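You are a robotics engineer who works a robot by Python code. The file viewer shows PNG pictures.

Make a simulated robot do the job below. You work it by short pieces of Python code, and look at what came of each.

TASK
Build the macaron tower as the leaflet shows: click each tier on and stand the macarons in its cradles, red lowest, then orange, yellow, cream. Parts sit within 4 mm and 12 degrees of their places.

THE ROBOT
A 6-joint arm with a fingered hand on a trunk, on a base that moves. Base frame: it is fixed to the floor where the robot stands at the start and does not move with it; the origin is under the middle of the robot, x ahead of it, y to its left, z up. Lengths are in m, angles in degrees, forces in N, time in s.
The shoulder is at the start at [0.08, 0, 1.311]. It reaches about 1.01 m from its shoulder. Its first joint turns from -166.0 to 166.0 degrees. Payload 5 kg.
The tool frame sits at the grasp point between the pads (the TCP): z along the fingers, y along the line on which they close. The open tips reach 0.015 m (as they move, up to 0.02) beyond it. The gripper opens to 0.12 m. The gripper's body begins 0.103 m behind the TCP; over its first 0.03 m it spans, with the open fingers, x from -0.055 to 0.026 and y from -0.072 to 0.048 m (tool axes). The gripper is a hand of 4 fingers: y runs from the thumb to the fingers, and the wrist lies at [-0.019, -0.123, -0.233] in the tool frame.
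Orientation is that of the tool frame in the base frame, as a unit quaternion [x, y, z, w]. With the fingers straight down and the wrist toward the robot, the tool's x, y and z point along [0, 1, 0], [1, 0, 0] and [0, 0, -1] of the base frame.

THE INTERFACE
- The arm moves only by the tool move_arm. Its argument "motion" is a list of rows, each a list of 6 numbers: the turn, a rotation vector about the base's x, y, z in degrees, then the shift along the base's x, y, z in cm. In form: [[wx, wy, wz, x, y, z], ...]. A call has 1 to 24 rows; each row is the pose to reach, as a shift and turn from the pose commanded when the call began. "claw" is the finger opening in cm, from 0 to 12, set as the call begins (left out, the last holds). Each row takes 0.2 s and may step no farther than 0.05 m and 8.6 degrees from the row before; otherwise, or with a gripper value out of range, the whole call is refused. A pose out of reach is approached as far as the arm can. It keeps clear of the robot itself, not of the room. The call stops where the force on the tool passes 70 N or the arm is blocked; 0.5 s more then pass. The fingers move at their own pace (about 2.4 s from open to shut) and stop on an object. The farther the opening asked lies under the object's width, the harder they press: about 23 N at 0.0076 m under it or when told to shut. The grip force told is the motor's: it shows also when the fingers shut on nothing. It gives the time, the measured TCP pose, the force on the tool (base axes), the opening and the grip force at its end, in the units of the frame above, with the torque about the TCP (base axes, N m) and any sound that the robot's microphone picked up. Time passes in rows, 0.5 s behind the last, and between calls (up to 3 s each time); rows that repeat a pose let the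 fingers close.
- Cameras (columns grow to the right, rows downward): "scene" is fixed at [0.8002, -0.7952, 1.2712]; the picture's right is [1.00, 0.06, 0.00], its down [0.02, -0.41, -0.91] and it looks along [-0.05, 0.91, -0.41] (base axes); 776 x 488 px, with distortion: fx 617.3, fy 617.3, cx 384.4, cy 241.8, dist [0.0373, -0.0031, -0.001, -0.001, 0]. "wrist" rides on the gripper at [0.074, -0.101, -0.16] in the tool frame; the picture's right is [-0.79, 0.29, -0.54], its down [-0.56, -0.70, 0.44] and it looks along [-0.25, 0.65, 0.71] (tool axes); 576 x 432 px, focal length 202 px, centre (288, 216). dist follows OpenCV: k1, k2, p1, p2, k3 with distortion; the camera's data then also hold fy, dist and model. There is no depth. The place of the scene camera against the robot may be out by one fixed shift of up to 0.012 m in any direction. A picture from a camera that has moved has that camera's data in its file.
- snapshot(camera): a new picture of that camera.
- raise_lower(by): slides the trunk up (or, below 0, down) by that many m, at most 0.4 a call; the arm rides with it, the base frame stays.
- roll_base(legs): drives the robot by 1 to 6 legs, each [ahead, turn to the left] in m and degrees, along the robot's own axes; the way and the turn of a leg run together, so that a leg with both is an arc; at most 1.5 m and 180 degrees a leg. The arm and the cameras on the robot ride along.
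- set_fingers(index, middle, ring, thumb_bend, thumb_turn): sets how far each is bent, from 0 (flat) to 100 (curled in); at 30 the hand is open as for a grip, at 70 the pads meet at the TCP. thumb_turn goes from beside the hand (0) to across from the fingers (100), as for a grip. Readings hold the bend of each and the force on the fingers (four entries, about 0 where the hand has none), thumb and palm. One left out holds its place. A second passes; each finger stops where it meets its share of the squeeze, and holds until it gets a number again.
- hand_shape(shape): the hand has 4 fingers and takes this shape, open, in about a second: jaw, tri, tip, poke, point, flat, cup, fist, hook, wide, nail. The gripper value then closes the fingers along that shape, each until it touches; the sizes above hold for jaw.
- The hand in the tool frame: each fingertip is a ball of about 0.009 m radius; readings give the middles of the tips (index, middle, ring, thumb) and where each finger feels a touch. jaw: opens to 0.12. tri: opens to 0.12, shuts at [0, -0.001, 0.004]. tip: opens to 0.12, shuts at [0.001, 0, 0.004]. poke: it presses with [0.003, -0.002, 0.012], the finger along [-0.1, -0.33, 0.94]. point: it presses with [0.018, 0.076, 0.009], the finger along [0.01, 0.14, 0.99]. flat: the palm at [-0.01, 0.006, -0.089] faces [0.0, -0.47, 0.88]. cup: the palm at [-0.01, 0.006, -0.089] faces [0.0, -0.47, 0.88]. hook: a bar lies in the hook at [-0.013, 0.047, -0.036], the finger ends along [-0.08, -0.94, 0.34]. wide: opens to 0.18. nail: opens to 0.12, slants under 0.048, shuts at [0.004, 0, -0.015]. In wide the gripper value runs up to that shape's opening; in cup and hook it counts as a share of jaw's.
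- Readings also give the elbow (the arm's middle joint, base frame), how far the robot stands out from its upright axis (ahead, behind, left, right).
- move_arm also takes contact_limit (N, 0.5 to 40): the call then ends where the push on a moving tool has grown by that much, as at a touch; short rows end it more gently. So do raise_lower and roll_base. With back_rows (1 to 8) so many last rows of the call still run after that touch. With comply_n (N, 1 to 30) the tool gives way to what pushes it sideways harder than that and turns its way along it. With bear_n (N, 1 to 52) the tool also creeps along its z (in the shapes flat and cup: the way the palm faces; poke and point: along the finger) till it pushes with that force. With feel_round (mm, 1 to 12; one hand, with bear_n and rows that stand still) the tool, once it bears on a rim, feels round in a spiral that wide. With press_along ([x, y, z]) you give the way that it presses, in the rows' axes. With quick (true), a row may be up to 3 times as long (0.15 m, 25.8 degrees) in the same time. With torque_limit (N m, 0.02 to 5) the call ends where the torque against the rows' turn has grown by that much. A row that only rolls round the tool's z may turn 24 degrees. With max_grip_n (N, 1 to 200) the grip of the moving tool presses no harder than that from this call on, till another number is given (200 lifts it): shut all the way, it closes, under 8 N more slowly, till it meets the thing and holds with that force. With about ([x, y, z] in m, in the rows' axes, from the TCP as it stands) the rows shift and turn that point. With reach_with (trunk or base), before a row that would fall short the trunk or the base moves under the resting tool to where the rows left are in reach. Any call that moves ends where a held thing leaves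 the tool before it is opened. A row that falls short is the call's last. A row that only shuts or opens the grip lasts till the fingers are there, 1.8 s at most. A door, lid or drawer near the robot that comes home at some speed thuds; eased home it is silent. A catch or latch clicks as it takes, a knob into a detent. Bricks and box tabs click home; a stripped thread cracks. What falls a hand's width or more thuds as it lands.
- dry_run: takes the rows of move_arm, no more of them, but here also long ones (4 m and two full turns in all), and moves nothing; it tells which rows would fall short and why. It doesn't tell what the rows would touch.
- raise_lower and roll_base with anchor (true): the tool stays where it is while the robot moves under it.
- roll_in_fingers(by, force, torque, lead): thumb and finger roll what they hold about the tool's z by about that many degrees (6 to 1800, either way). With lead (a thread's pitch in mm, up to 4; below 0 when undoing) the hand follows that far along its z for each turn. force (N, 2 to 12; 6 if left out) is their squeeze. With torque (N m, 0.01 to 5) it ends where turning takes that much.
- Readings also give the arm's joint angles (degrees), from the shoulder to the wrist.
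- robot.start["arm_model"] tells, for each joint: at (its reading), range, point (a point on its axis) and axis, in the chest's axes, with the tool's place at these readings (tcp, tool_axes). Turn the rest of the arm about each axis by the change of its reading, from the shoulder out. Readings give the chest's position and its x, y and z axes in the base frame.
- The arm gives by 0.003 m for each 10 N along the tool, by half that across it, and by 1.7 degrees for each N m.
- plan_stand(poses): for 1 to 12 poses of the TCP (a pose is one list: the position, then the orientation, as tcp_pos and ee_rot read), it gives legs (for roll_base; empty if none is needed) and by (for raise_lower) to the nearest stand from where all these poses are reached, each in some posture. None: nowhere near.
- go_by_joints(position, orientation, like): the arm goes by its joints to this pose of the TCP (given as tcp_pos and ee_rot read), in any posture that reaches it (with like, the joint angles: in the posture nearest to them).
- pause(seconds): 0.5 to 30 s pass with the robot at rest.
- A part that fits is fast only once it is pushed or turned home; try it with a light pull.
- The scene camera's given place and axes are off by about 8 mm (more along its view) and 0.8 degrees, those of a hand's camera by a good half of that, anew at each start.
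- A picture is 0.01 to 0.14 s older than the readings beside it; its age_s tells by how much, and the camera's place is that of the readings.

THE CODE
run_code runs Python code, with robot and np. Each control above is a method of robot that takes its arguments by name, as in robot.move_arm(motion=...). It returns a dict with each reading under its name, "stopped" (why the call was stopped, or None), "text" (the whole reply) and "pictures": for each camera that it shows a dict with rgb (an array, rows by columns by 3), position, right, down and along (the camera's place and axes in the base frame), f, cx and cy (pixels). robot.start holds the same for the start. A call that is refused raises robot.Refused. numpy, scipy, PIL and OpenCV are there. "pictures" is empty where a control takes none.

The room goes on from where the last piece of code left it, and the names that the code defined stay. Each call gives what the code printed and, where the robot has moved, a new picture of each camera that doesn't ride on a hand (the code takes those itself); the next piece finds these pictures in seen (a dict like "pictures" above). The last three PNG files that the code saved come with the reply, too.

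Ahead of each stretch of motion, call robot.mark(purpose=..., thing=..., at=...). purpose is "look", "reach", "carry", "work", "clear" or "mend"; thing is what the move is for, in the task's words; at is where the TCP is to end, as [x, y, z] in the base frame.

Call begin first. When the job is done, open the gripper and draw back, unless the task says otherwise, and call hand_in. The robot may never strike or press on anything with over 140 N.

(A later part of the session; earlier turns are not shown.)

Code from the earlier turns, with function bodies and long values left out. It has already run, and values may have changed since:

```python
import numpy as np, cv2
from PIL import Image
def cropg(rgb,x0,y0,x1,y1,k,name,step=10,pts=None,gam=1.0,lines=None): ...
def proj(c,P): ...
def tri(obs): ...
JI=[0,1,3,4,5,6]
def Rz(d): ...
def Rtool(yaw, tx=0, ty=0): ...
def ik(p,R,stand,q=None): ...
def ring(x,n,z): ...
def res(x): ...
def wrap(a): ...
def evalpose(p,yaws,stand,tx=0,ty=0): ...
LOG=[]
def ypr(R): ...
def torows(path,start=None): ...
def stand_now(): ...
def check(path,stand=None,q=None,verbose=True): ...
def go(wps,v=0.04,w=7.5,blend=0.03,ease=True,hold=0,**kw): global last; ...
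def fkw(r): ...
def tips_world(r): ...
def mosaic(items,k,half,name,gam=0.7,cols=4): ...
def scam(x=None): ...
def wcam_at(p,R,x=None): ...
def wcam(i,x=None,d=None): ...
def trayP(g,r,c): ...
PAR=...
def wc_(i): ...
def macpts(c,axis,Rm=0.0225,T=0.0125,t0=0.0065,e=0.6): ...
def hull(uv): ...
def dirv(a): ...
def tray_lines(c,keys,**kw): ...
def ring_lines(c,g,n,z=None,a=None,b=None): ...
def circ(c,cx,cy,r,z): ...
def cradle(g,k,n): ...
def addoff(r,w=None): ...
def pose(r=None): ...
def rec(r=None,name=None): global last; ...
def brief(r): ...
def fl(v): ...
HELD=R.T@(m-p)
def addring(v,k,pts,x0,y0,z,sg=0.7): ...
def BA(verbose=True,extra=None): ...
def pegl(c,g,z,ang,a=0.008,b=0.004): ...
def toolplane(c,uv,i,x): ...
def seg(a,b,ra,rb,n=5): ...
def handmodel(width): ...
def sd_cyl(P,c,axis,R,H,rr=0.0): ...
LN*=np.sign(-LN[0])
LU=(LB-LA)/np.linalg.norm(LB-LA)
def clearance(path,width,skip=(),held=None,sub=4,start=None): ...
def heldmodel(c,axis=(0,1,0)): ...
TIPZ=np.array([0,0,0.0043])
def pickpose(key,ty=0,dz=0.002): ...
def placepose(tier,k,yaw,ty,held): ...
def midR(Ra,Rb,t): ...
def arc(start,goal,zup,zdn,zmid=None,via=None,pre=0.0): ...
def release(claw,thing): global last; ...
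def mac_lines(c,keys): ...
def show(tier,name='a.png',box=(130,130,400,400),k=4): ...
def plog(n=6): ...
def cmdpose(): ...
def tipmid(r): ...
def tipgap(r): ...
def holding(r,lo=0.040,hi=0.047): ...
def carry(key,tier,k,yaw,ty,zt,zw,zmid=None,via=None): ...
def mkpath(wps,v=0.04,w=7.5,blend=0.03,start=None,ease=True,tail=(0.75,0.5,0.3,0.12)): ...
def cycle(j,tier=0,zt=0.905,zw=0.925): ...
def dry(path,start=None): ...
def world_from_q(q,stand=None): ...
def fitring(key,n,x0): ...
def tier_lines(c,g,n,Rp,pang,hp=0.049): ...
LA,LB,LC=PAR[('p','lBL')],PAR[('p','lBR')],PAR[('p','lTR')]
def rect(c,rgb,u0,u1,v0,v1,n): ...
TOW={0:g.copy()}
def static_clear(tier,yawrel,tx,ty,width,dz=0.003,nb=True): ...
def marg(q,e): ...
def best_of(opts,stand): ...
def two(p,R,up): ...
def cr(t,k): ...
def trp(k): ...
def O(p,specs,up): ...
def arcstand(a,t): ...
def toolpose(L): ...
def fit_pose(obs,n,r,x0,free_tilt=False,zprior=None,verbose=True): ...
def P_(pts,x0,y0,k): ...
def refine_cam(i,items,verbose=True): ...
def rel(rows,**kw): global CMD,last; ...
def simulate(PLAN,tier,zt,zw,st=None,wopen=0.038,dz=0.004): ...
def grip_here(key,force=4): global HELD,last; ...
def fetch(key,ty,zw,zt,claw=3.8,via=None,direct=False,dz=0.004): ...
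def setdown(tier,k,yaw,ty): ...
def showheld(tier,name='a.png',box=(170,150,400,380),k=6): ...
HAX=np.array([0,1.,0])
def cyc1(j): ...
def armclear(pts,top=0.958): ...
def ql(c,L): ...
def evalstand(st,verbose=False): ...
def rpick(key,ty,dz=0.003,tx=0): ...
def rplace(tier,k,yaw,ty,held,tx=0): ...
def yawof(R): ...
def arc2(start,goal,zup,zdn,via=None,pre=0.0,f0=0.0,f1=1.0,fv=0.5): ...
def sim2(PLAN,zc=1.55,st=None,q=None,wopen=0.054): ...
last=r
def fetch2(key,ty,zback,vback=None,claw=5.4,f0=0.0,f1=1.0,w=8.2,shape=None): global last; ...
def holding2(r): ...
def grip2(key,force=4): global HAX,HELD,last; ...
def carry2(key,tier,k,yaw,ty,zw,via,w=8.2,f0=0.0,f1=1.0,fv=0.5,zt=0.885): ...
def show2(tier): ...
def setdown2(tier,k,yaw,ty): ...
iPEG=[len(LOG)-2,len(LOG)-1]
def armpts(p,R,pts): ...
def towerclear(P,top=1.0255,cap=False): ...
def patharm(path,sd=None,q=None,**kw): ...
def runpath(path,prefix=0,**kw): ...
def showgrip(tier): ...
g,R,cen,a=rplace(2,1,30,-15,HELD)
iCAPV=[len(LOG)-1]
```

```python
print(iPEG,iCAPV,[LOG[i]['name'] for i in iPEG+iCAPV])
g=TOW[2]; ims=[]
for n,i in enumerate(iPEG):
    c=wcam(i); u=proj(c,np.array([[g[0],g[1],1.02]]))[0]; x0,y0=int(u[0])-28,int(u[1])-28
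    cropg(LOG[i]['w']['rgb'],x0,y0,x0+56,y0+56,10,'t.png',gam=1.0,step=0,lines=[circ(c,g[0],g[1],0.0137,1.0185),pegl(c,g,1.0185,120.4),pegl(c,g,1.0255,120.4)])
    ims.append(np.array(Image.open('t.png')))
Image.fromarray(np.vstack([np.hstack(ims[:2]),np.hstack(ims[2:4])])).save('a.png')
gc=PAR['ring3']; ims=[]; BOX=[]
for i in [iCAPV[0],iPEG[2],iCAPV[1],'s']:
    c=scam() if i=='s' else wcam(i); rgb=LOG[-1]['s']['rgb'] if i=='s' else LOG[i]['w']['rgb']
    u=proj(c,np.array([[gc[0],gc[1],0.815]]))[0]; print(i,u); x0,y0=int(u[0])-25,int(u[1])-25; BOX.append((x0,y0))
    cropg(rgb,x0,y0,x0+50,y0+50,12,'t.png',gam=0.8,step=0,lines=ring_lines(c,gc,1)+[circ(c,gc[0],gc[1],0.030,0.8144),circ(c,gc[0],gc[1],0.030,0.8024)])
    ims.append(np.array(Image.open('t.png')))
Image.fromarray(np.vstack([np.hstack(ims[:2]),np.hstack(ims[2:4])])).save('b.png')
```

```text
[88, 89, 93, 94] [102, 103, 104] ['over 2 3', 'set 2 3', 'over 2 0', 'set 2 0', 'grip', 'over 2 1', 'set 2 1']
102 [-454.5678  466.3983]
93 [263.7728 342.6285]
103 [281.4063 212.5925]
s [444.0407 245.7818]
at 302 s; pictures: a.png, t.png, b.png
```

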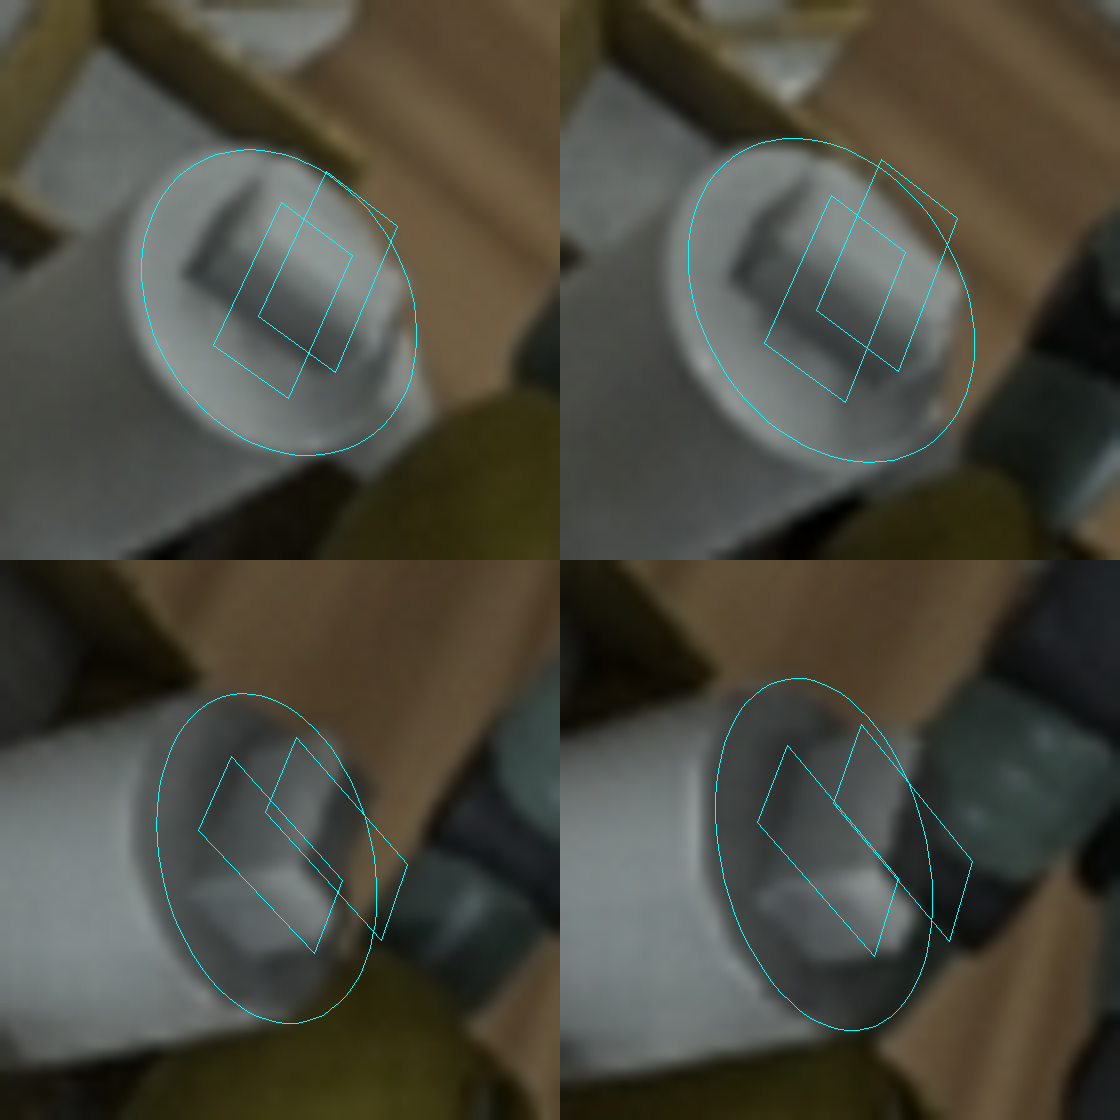

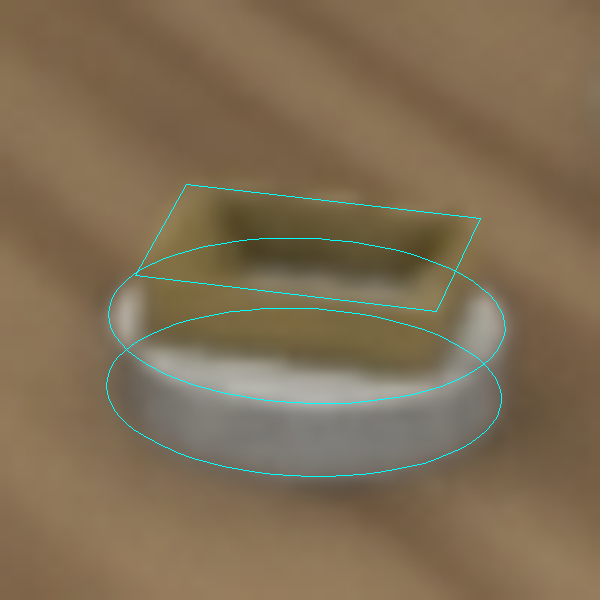

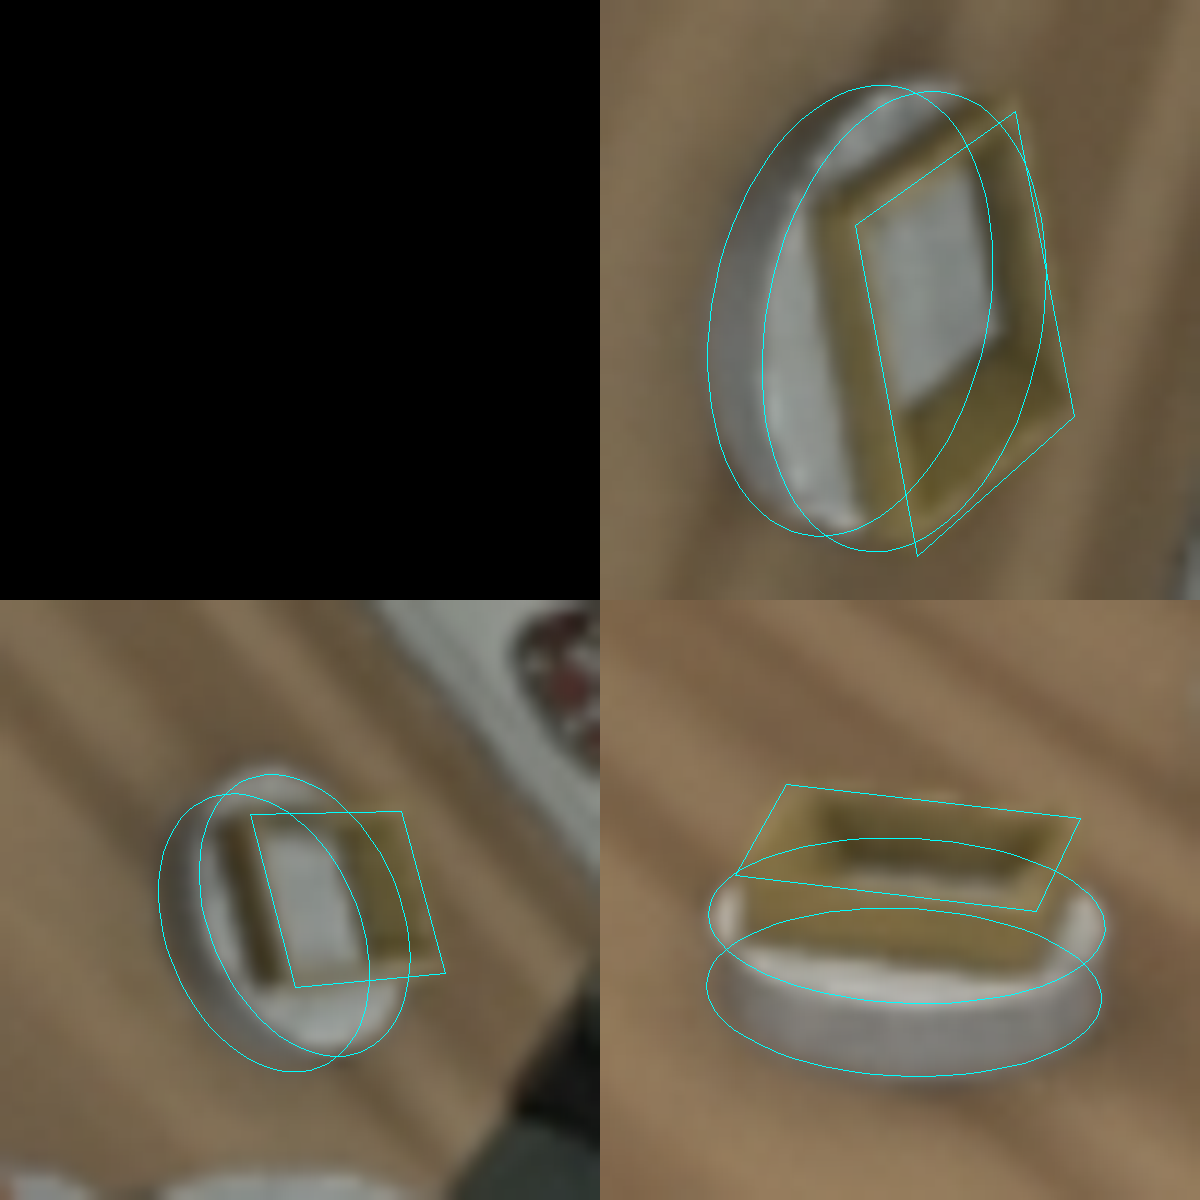

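```python
ims=[]
ZP=1.0160
for n,i in enumerate(iPEG):
    c=wcam(i); u=proj(c,np.array([[g[0],g[1],1.02]]))[0]; x0,y0=int(u[0])-28,int(u[1])-28
    cropg(LOG[i]['w']['rgb'],x0,y0,x0+56,y0+56,10,'t.png',gam=1.0,step=0,lines=[circ(c,g[0],g[1],0.0137,ZP),pegl(c,g,ZP,30.4),pegl(c,g,ZP+0.007,30.4)])
    ims.append(np.array(Image.open('t.png')))
Image.fromarray(np.vstack([np.hstack(ims[:2]),np.hstack(ims[2:4])])).save('a.png')
c=scam(); cropg(LOG[102]['s']['rgb'],295,130,345,180,16,'b.png',step=0,lines=[circ(c,g[0],g[1],0.0137,ZP),pegl(c,g,ZP,30.4),pegl(c,g,ZP+0.007,30.4)])
gc=PAR['ring3']; ya=np.degrees(gc[3]); print(ya)
for tx in (0,-5,-10):
  for ty in (0,):
    R=Rtool(ya,tx,ty); pk=(np.r_[gc[:2],0.8240]-R@TIPZ,R)
    R2=Rtool(30.4,tx,ty); pl=(np.r_[g[:2],ZP+0.0216]-R2@TIPZ,R2)
    print(tx,ty,best_of([('x',[pk])],stand_now()),patharm([pk]),clearance([pk],0.05,start=pk,skip=['cap']),best_of([('x',[pl,(pl[0]+[0,0,0.04],R2)])],stand_now()))
```

```text
76.32121234643498
0 0 (-3.2, 'x') (11.6, 't2', 25, 0) [('leaflet', 64.3), ('pl0', 87.1), (('c', 0, 0), 94.3)] (14.8, 'x')
-5 0 (-3.0, 'x') (8.4, 't2', 25, 0) [('leaflet', 65.8), ('pl0', 85.7), (('c', 0, 0), 93.1)] (13.3, 'x')
-10 0 (-2.9, 'x') (6.5, 't1', 25, 0) [('leaflet', 67.5), ('pl0', 84.5), (('c', 0, 0), 91.8)] (12.4, 'x')
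at 302 s; pictures: t.png, a.png, b.png
```

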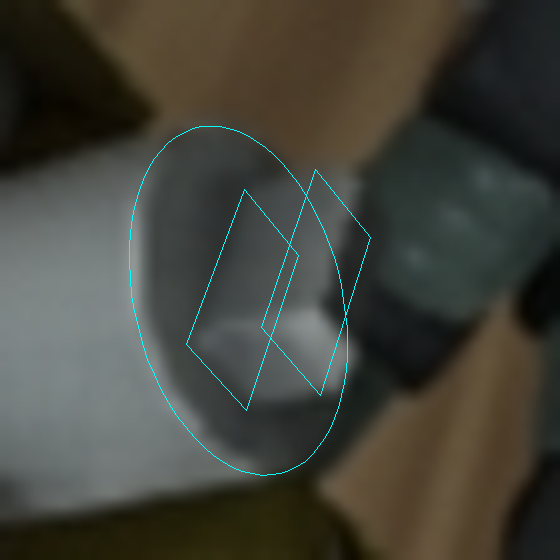

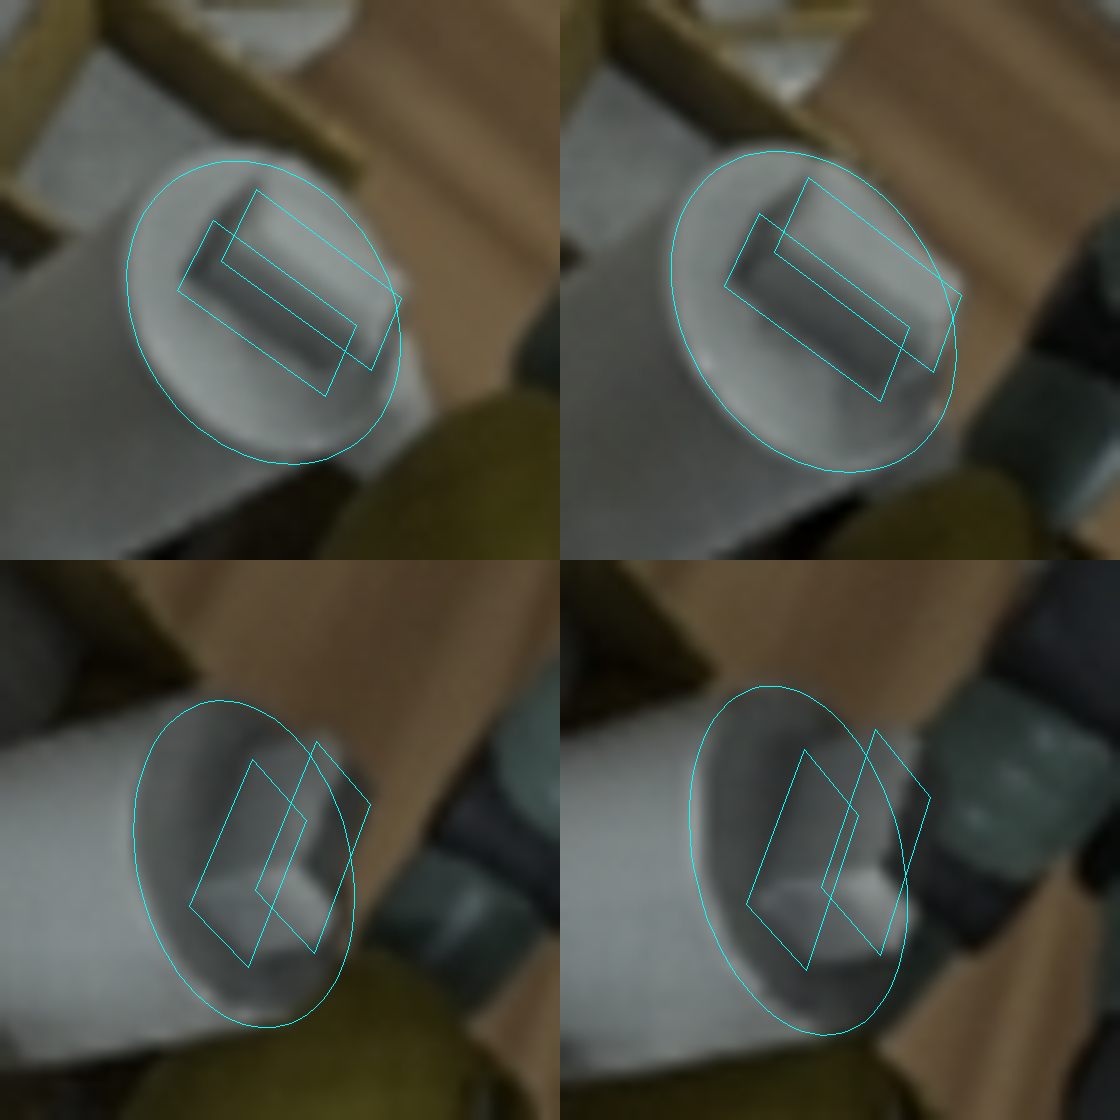

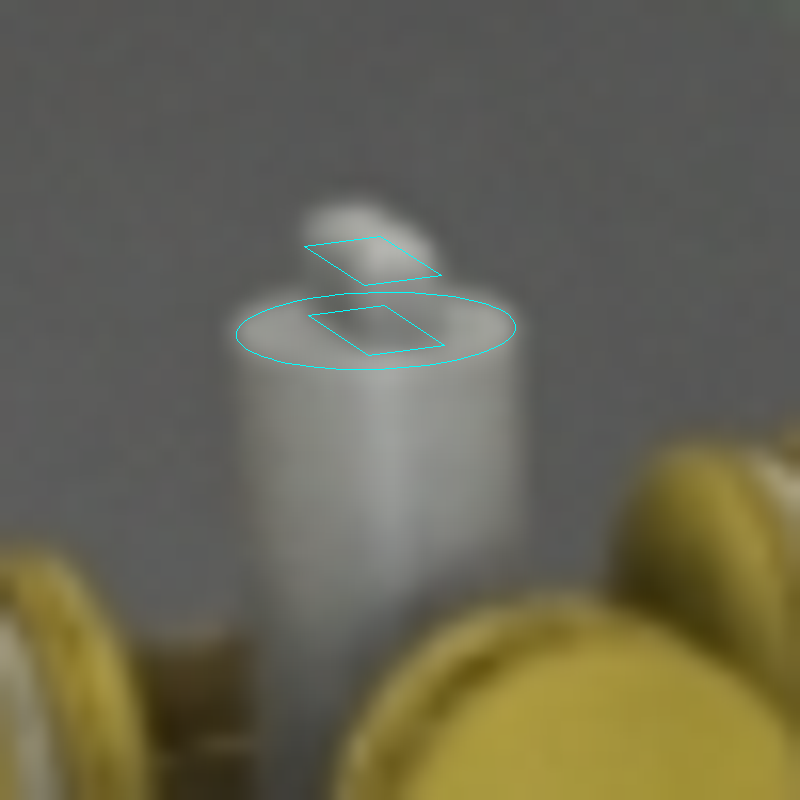

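```python
ZP=1.0178; PEG3=np.r_[g[:2],ZP]
Rc=Rtool(ya,0,0); pkc=(np.r_[gc[:2],0.8240]-Rc@TIPZ,Rc)
R2=Rtool(30.4,0,0); plc=(np.r_[g[:2],ZP+0.0216]-R2@TIPZ,R2)
for zc in (1.44,1.47,1.49,1.51,1.53,1.547):
    sd=stand_now()[:3]+(zc,); q,e,pts=ik(*pkc,sd)
    P=armpts(*pkc,pts)
    print(zc,best_of([('x',[pkc])],sd)[0],np.round(q[JI]),towerclear(P),towerclear(np.delete(P,25,0)),'place',best_of([('x',[plc,(plc[0]+[0,0,0.03],R2)])],sd)[0])
print('cam',pkc[0]+Rc@np.array([0.074,-0.101,-0.16]),'n',len(P),P[25])
for z in (0.83,0.87,0.92,0.95):
    hv=(np.r_[pkc[0][:2],z],Rc); print(z,clearance([hv],0.12,start=hv,skip=['cap']),best_of([('x',[hv])],stand_now())[0])
print(LA,LN,LU)
# the hand camera's housing, seen from the scene camera
i=iPEG[2]; p,R=toolpose(LOG[i]); cam=p+R@np.array([0.074,-0.101,-0.16]); u=proj(scam(),cam[None])[0]; print(u)
sph=lambda c,r: hull(proj(scam(),c+r*np.array([[np.cos(t)*np.cos(v),np.sin(t)*np.cos(v),np.sin(v)] for t in np.linspace(0,6.28,24) for v in np.linspace(-1.5,1.5,13)])))
cropg(LOG[i]['s']['rgb'],230,20,380,150,7,'a.png',gam=0.7,step=0,pts=[u],lines=[sph(cam,0.035)])
i=99 if LOG[99]['name'].startswith('set') else 98; p,R=toolpose(LOG[i]); cam=p+R@np.array([0.074,-0.101,-0.16]); u=proj(scam(),cam[None])[0]
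cropg(LOG[i]['s']['rgb'],160,30,310,160,7,'b.png',gam=0.7,step=0,pts=[u],lines=[sph(cam,0.035)])
```

```text
1.44 44.3 [-84.  31.  56.  33. -69. -64.] (11.6, 't2', 25) (18.9, 't2', 15) place 4.3
1.47 36.9 [-84.  33.  49.  34. -64. -67.] (11.6, 't2', 25) (32.9, 't2', 16) place 8.1
1.49 30.8 [-84.  34.  43.  36. -60. -70.] (11.6, 't2', 25) (42.6, 't2', 17) place 9.9
1.51 22.8 [-84.  37.  35.  38. -55. -74.] (11.6, 't2', 25) (52.0, 't2', 17) place 11.8
1.53 9.2 [-84.  42.  21.  42. -49. -81.] (11.6, 't2', 25) (64.2, 't2', 18) place 13.8
1.547 -3.2 [-84.  42.  18.  43. -46. -83.] (11.6, 't2', 25) (68.0, 't2', 19) place 15.7
cam [0.7561 0.1558 0.9883] n 34 [0.7561 0.1558 0.9883 0.035 ]
0.83 [('leaflet', 45.5), ('pl0', 76.0), (('c', 0, 7), 87.7)] -2.9
0.87 [('leaflet', 65.7), ('pl0', 83.1), (('c', 0, 7), 89.2)] 25.0
0.92 [('leaflet', 90.9), ('pl1', 98.7), (('c', 0, 7), 107.2)] 40.8
0.95 [('leaflet', 106.0), ('pl1', 107.3), (('c', 1, 0), 111.9)] 43.8
[0.9047 0.3445 0.8046] [-0.7713 -0.3886  0.5041] [ 0.4505 -0.8928  0.0012]
[284.1866  95.5363]
at 302 s; pictures: a.png, b.png
```

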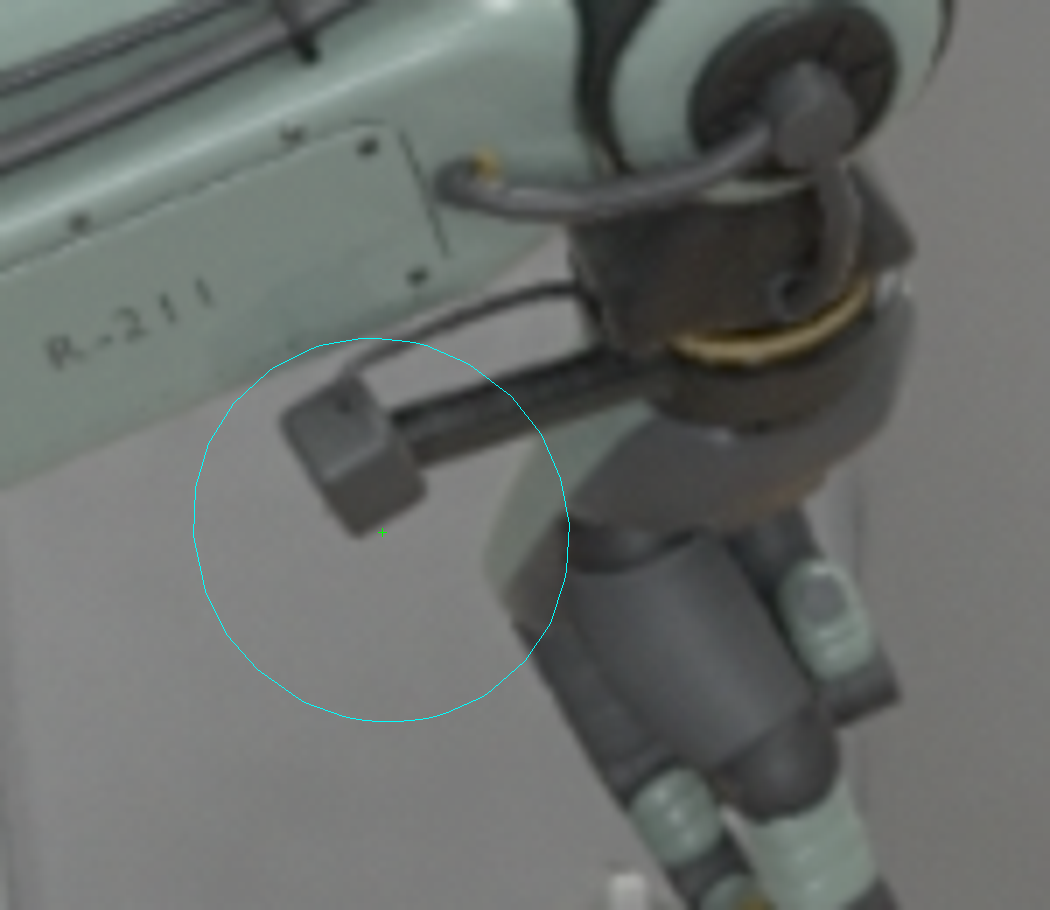

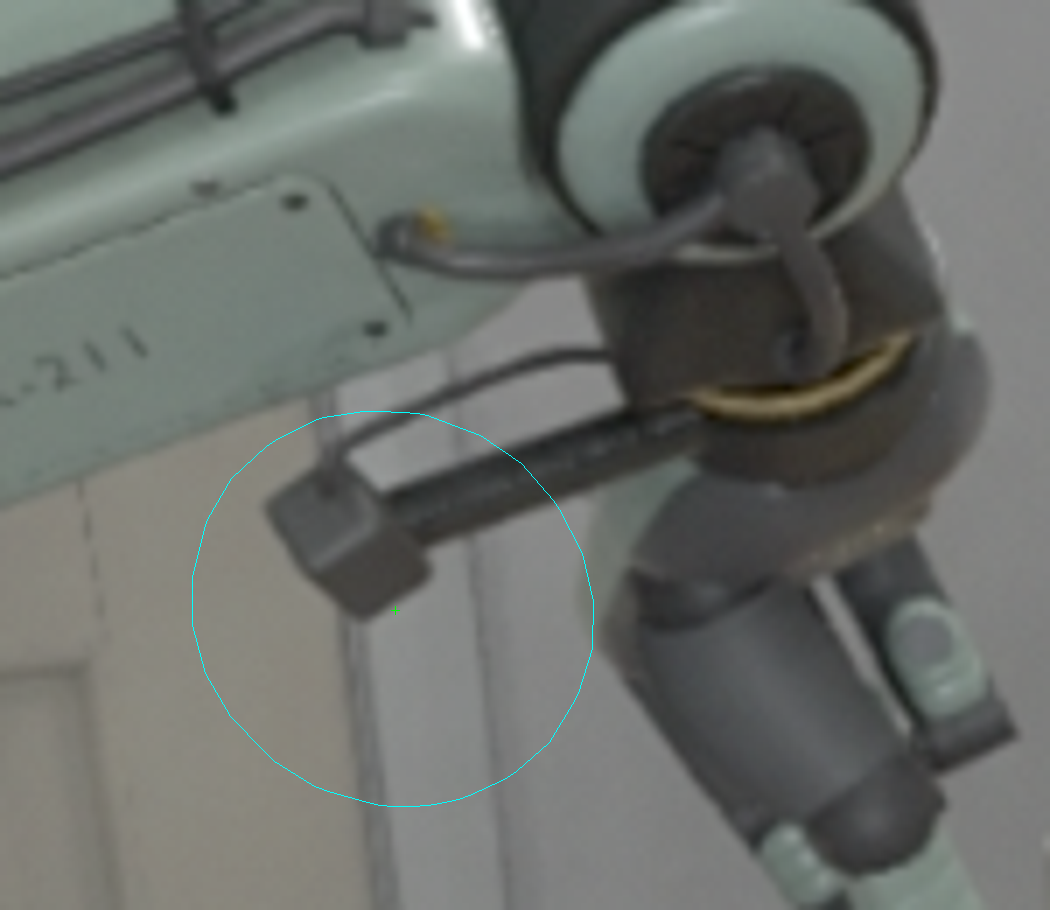

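```python
hv=(np.r_[pkc[0][:2],0.925],Rc)
p,R=pose()
path=mkpath([(np.r_[p[:2],1.055],R),(np.array([0.78,0.235,1.04]),midR(R,Rc,0.75)),hv],blend=[0.03,0.08,0.03])
print(len(path),patharm(path),np.round(check(path,verbose=False)[:3],4),clearance(path,0.054,skip=['pl2']),dry(path).get('would fall short'))
assert patharm(path)[0]>15
release(5.4,'yellow macaron'); rec(last,'rel 2 1')
robot.mark(purpose='reach',thing='top tier',at=fl(pkc[0]))
p,R=pose()
path=mkpath([(np.r_[p[:2],1.055],R),(np.array([0.78,0.235,1.04]),midR(R,Rc,0.75)),hv],blend=[0.03,0.08,0.03])
r=runpath(path); assert r['stopped'] is None
rec(r,'cap hover')
r=robot.hand_shape(shape='tri'); last=r
r=robot.raise_lower(by=-0.042); last=r; CMD=None; addoff(r); brief(r); s,w=rec(r,'cap hover low')
i=len(LOG)-1; c=wcam(i); u=proj(c,np.array([[gc[0],gc[1],0.82]]))[0]; print(u)
x0,y0=int(u[0])-45,int(u[1])-45; print(x0,y0)
cropg(LOG[i]['w']['rgb'],x0,y0,x0+90,y0+90,12,'a.png',gam=0.7,step=0,lines=ring_lines(c,gc,1))
Image.fromarray(LOG[i]['w']['rgb']).resize((1152,864),Image.BICUBIC).save('b.png')
```

```text
13 (59.4, 'post', 30, 0) [23.1888  1.1381  0.0001] [(('c', 2, 1), 4.6), ('peg2', 12.3), ('post2', 13.4)] None
released: w 0.0536 [0.1, 0.0, 0.0, 0.0, 0.0, 0.1] None
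arm clear (59.4, 'post', 30, 0)
t=307.2 stop None p [0.8509 0.2386 0.924 ] ypr [76.4  0.1  0.3] F [0.0, -0.7, 0.3] w 0.0537 ff [0.1, 0.1, 0.0, 0.0, 0.0, 0.0] cz 1.5469
t=309.3 stop None p [0.8504 0.238  0.8842] ypr [76.3  0.1  0.2] F [-0.5, 0.2, -0.1] w 0.1114 ff [0.0, 0.0, 0.0, 0.0, 0.0, 0.0] cz 1.5056
[264.8484 279.2027]
219 234
at 309 s; pictures: scene, a.png, b.png
```

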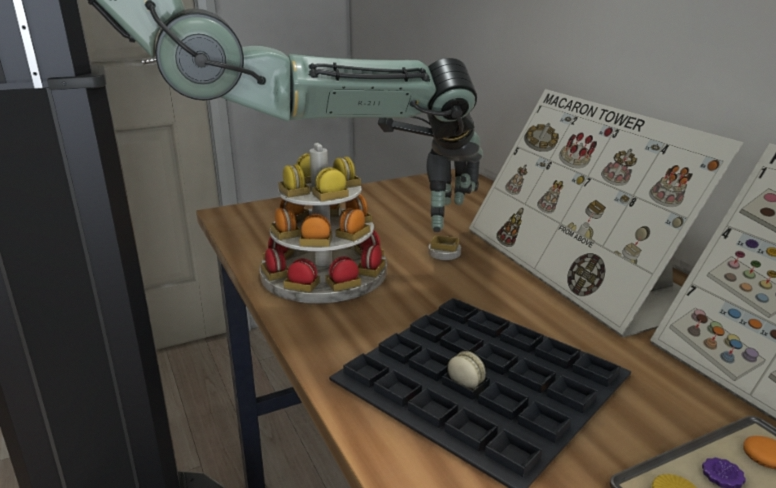

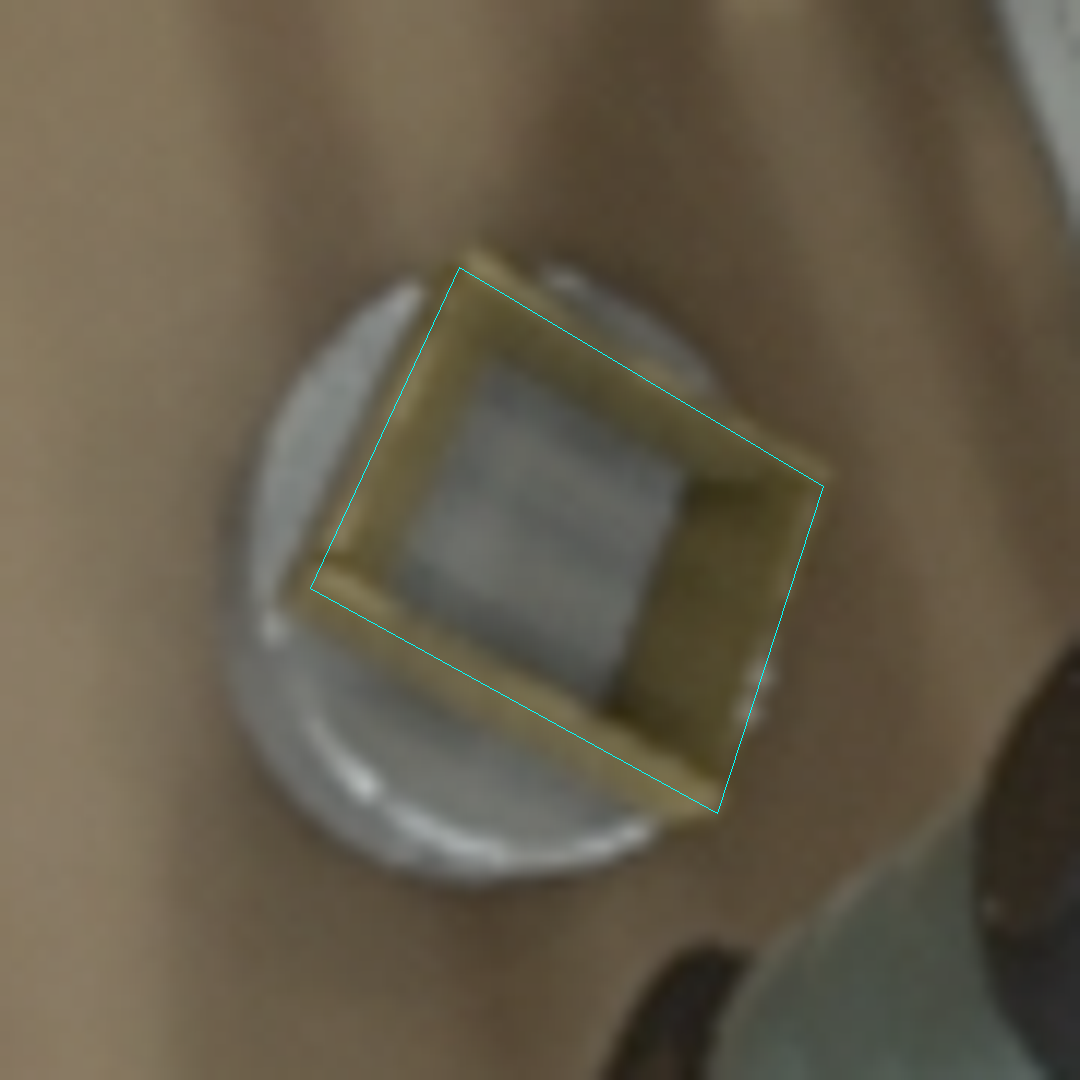

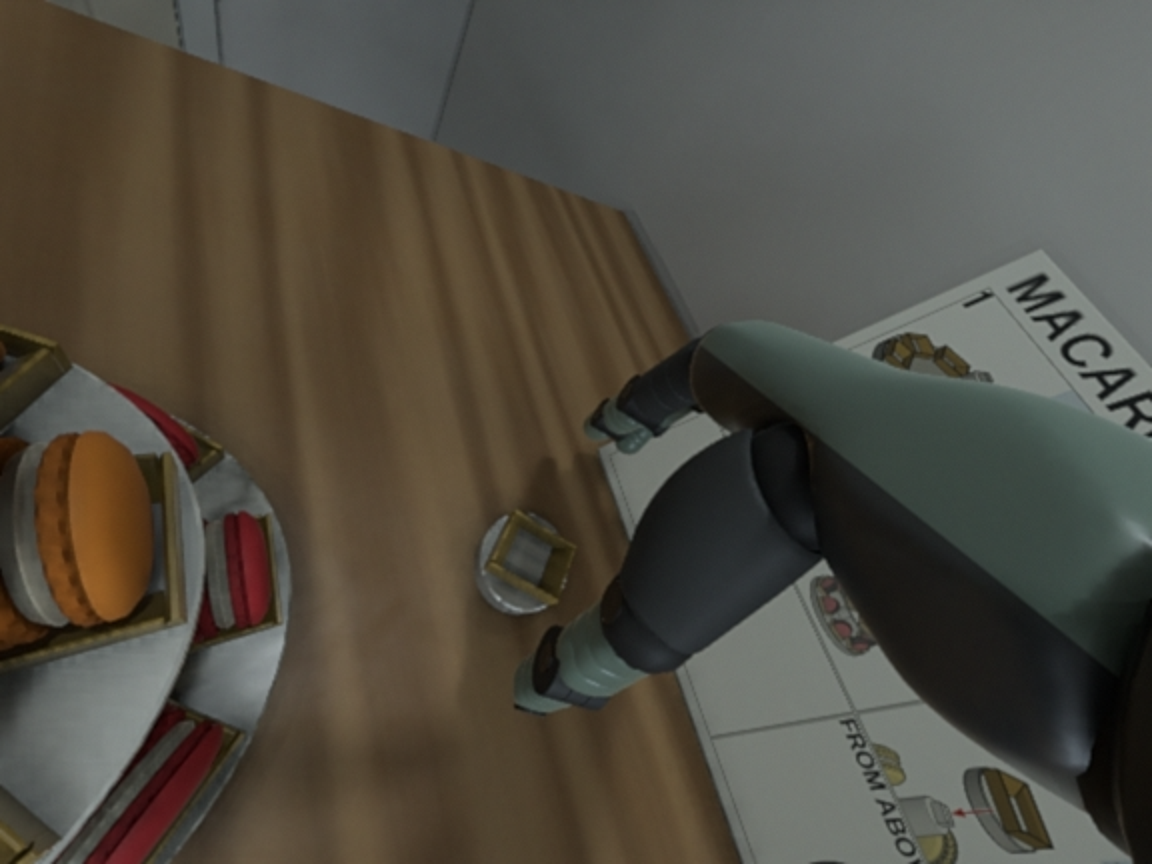

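```python
i=len(LOG)-1
Wc=P_([(472,245),(835,468),(720,803),(313,580)],219,234,12)
Sc=P_([(186,188),(480,218),(437,311),(137,274)],419,220,12)
W93=P_([(253,222),(417,100),(472,410),(312,548)],238,317,12)
xc,_=fit_pose([(wcam(i),Wc),(scam(),Sc),(wcam(93),W93)],1,0.0,[gc[0],gc[1],gc[6],gc[3]])
xc1,_=fit_pose([(wcam(i),Wc)],1,0.0,[gc[0],gc[1],gc[6],gc[3]],zprior=(0.8264,0.0003))
xc2,_=fit_pose([(wcam(i),Wc)],1,0.0,[gc[0],gc[1],gc[6],gc[3]])
c=wcam(i)
cropg(LOG[i]['w']['rgb'],0,150,170,432,4,'a.png',gam=0.7,step=0,lines=ring_lines(c,TOW[1],6)+ring_lines(c,TOW[0],8))
print(last['fingertips'],pose(),last['tcp_pos'])
```

```text
fit [0.8523 0.2379 0.8257] yaw 76.37 tilt [ 0. -0.] sd [0.3823 0.4389 0.6083] [0.6237 0.0057 0.0057] rms 0.69
fit [0.8524 0.2379 0.8264] yaw 76.17 tilt [ 0. -0.] sd [0.4408 0.4203 0.2999] [0.8197 0.0057 0.0057] rms 0.72
fit [0.8504 0.2365 0.8309] yaw 76.24 tilt [0. 0.] sd [1.2898 0.9923 2.7807] [0.8021 0.0057 0.0057] rms 0.57
[[0.0107, 0.0642, 0.0051], [-0.0106, 0.0685, 0.0037], [-0.0336, -0.0079, -0.0653], [0.0009, -0.0692, 0.0015]] (array([0.8504, 0.238 , 0.8842]), array([[-0.9717,  0.2363, -0.0039],
       [ 0.2363,  0.9717, -0.0002],
       [ 0.0037, -0.0011, -1.    ]])) [0.85, 0.2379, 0.8849]
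at 309 s; pictures: a.png
```

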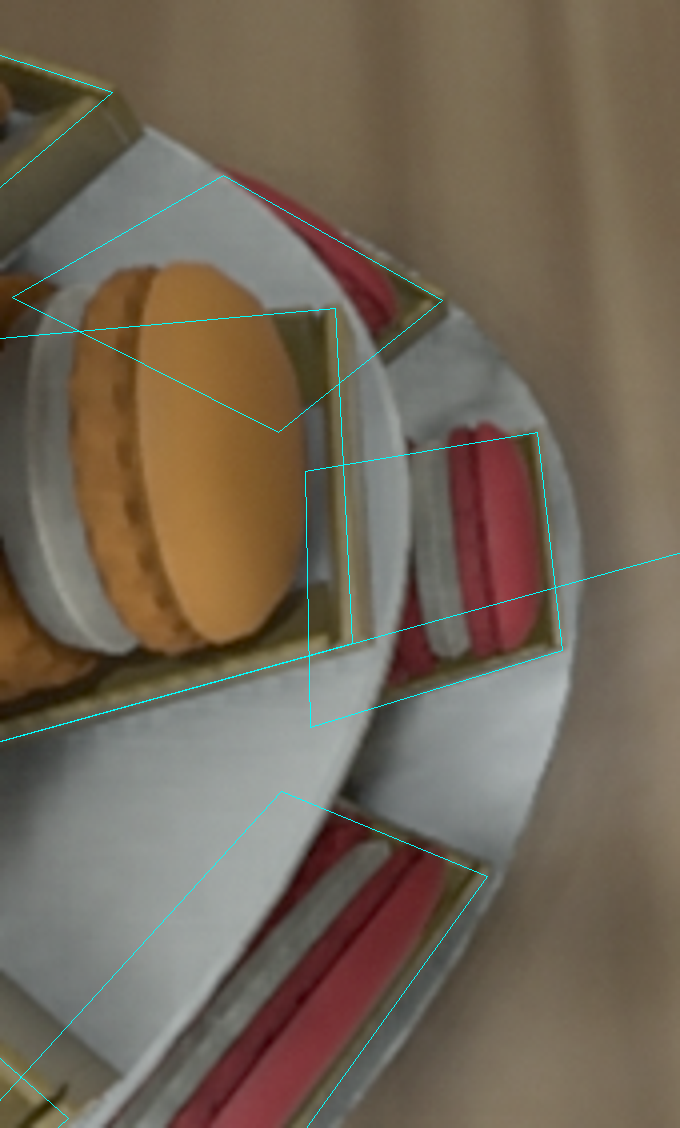

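```python
capc=np.array([0.8523,0.2377,0.826]); Rc=Rtool(76.3,0,0)
pkc=(np.r_[capc[:2],0.8236]-Rc@np.array([0,-0.0012,0.004]),Rc)
robot.mark(purpose='reach',thing='top tier',at=fl(pkc[0]))
path=[(pkc[0]+[0,0,dz],Rc) for dz in (0.045,0.033,0.021,0.011,0.004,0.001,0.0)]
r=runpath(path,claw=4.5,contact_limit=4)
s,w=rec(r,'at cap'); i=len(LOG)-1; print(pose()[0]-pkc[0],tips_world(r),r['fingertips'])
gcap=np.r_[capc[:2],0,np.radians(76.3),0.0229,0.0176,0.826]
cropg(LOG[i]['w']['rgb'],230,205,350,325,9,'a.png',gam=0.6,step=0,lines=ring_lines(wcam(i),gcap,1))
cropg(LOG[i]['s']['rgb'],410,200,480,270,14,'b.png',gam=0.7,step=0,lines=ring_lines(scam(),gcap,1),pts=proj(scam(),tips_world(r)[[0,1,3]]))
```

```text
arm clear (12.3, 't2', 25, 3)
t=312.4 stop None p [0.8522 0.2389 0.8268] ypr [76.4 -0.  -0.1] F [-0.2, -0.5, 0.8] w 0.0454 ff [0.0, 0.0, 0.0, 0.1, 0.2, 0.1] cz 1.5056
[-0.0003  0.0001 -0.0009] [[0.8484 0.2721 0.8221]
 [0.8707 0.267  0.8217]
 [0.8829 0.2234 0.8921]
 [0.8442 0.207  0.8237]] [[0.0115, 0.0313, 0.0046], [-0.0113, 0.0316, 0.0051], [-0.0336, -0.0079, -0.0653], [0.0003, -0.033, 0.003]]
at 312 s; pictures: scene, a.png, b.png
```

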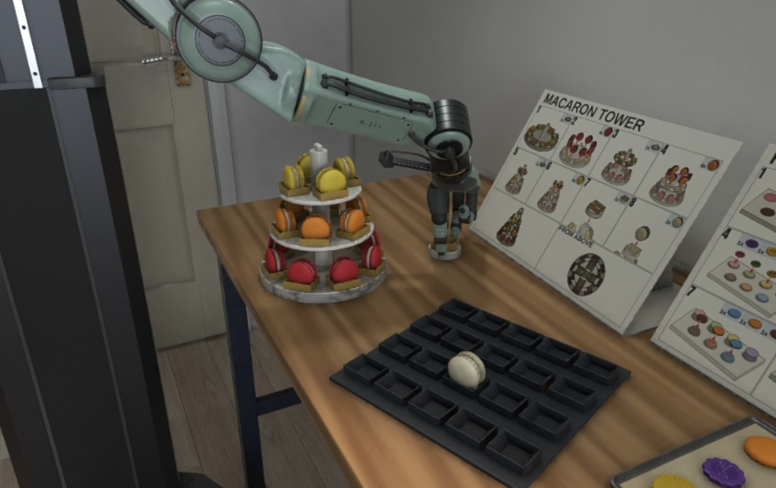

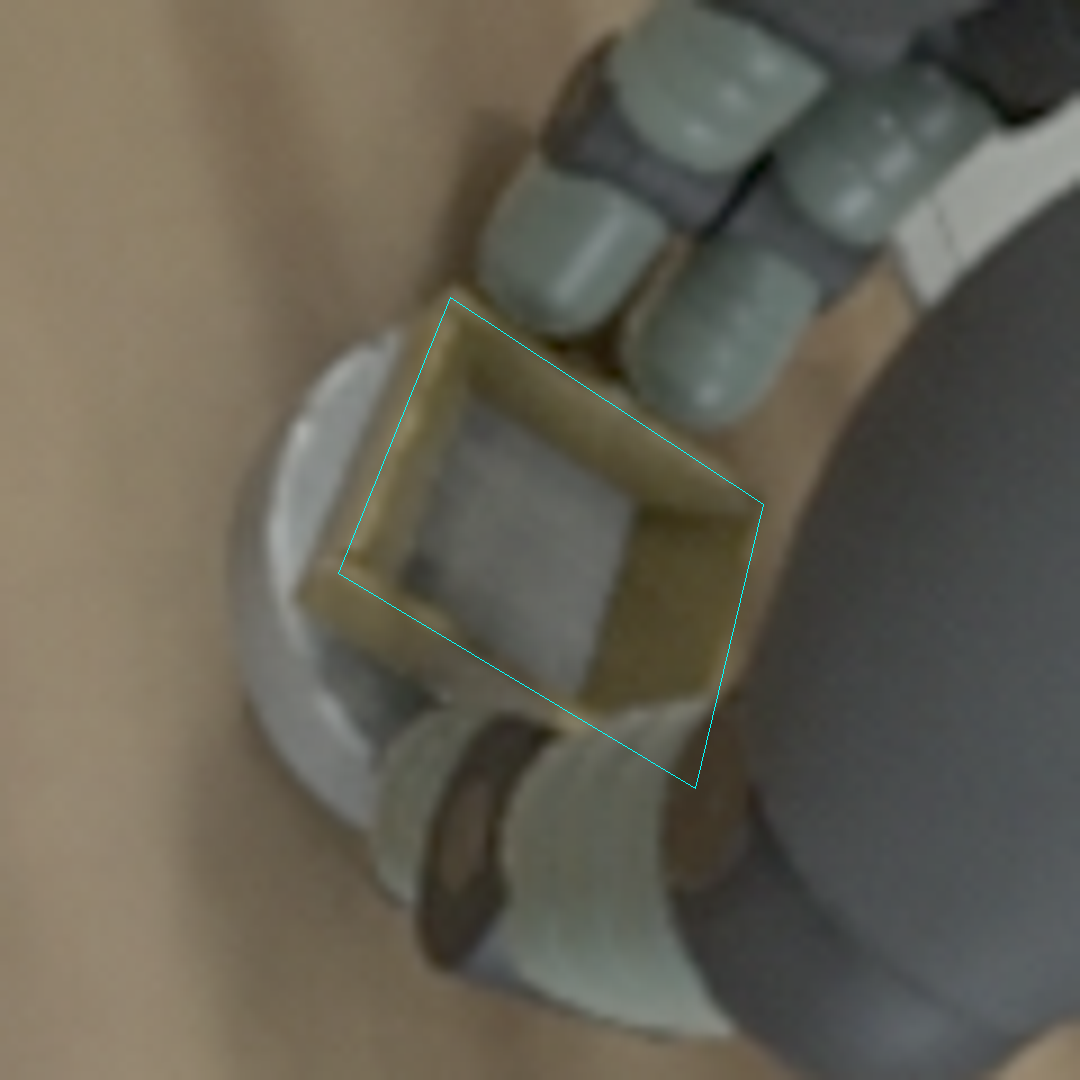

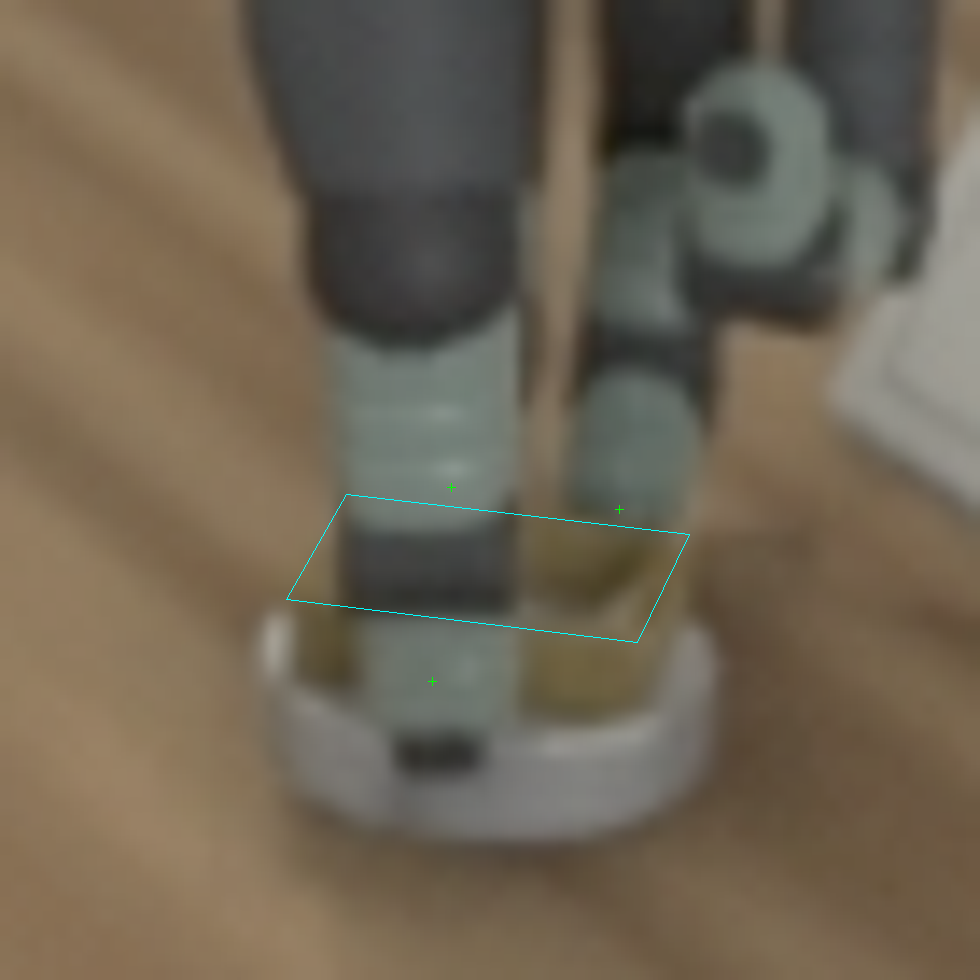

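```python
r=rel([(0,0,0.06)]*4,claw=0,max_grip_n=12)
s,w=rec(r,'cap grip'); i=len(LOG)-1; print(tips_world(r),r['fingertips'])
cropg(LOG[i]['w']['rgb'],230,205,350,325,9,'a.png',gam=0.6,step=0,lines=ring_lines(wcam(i),gcap,1))
cropg(LOG[i]['s']['rgb'],410,200,480,270,14,'b.png',gam=0.7,step=0,lines=ring_lines(scam(),gcap,1),pts=proj(scam(),tips_world(r)[[0,1,3]]))
```

```text
t=313.9 stop None p [0.8524 0.2391 0.8276] ypr [76.4 -0.1 -0.2] F [0.08, -0.04, 0.95] w 0.0355 ff [5.0, 6.1, 0.0, 0.0, 11.4, 0.0] cz 1.5056
   > touch: [[0.0067, 0.0248, 0.014], [-0.0067, 0.026, 0.0139], -, [-0.0019, -0.028, 0.0105]]
[[0.8461 0.265  0.8224]
 [0.87   0.2649 0.8235]
 [0.883  0.2242 0.8994]
 [0.8472 0.21   0.8243]] [[0.0122, 0.0237, 0.0052], [-0.0111, 0.0292, 0.0042], [-0.0336, -0.0072, -0.0717], [-0.0018, -0.0295, 0.0033]]
at 314 s; pictures: scene, a.png, b.png
```

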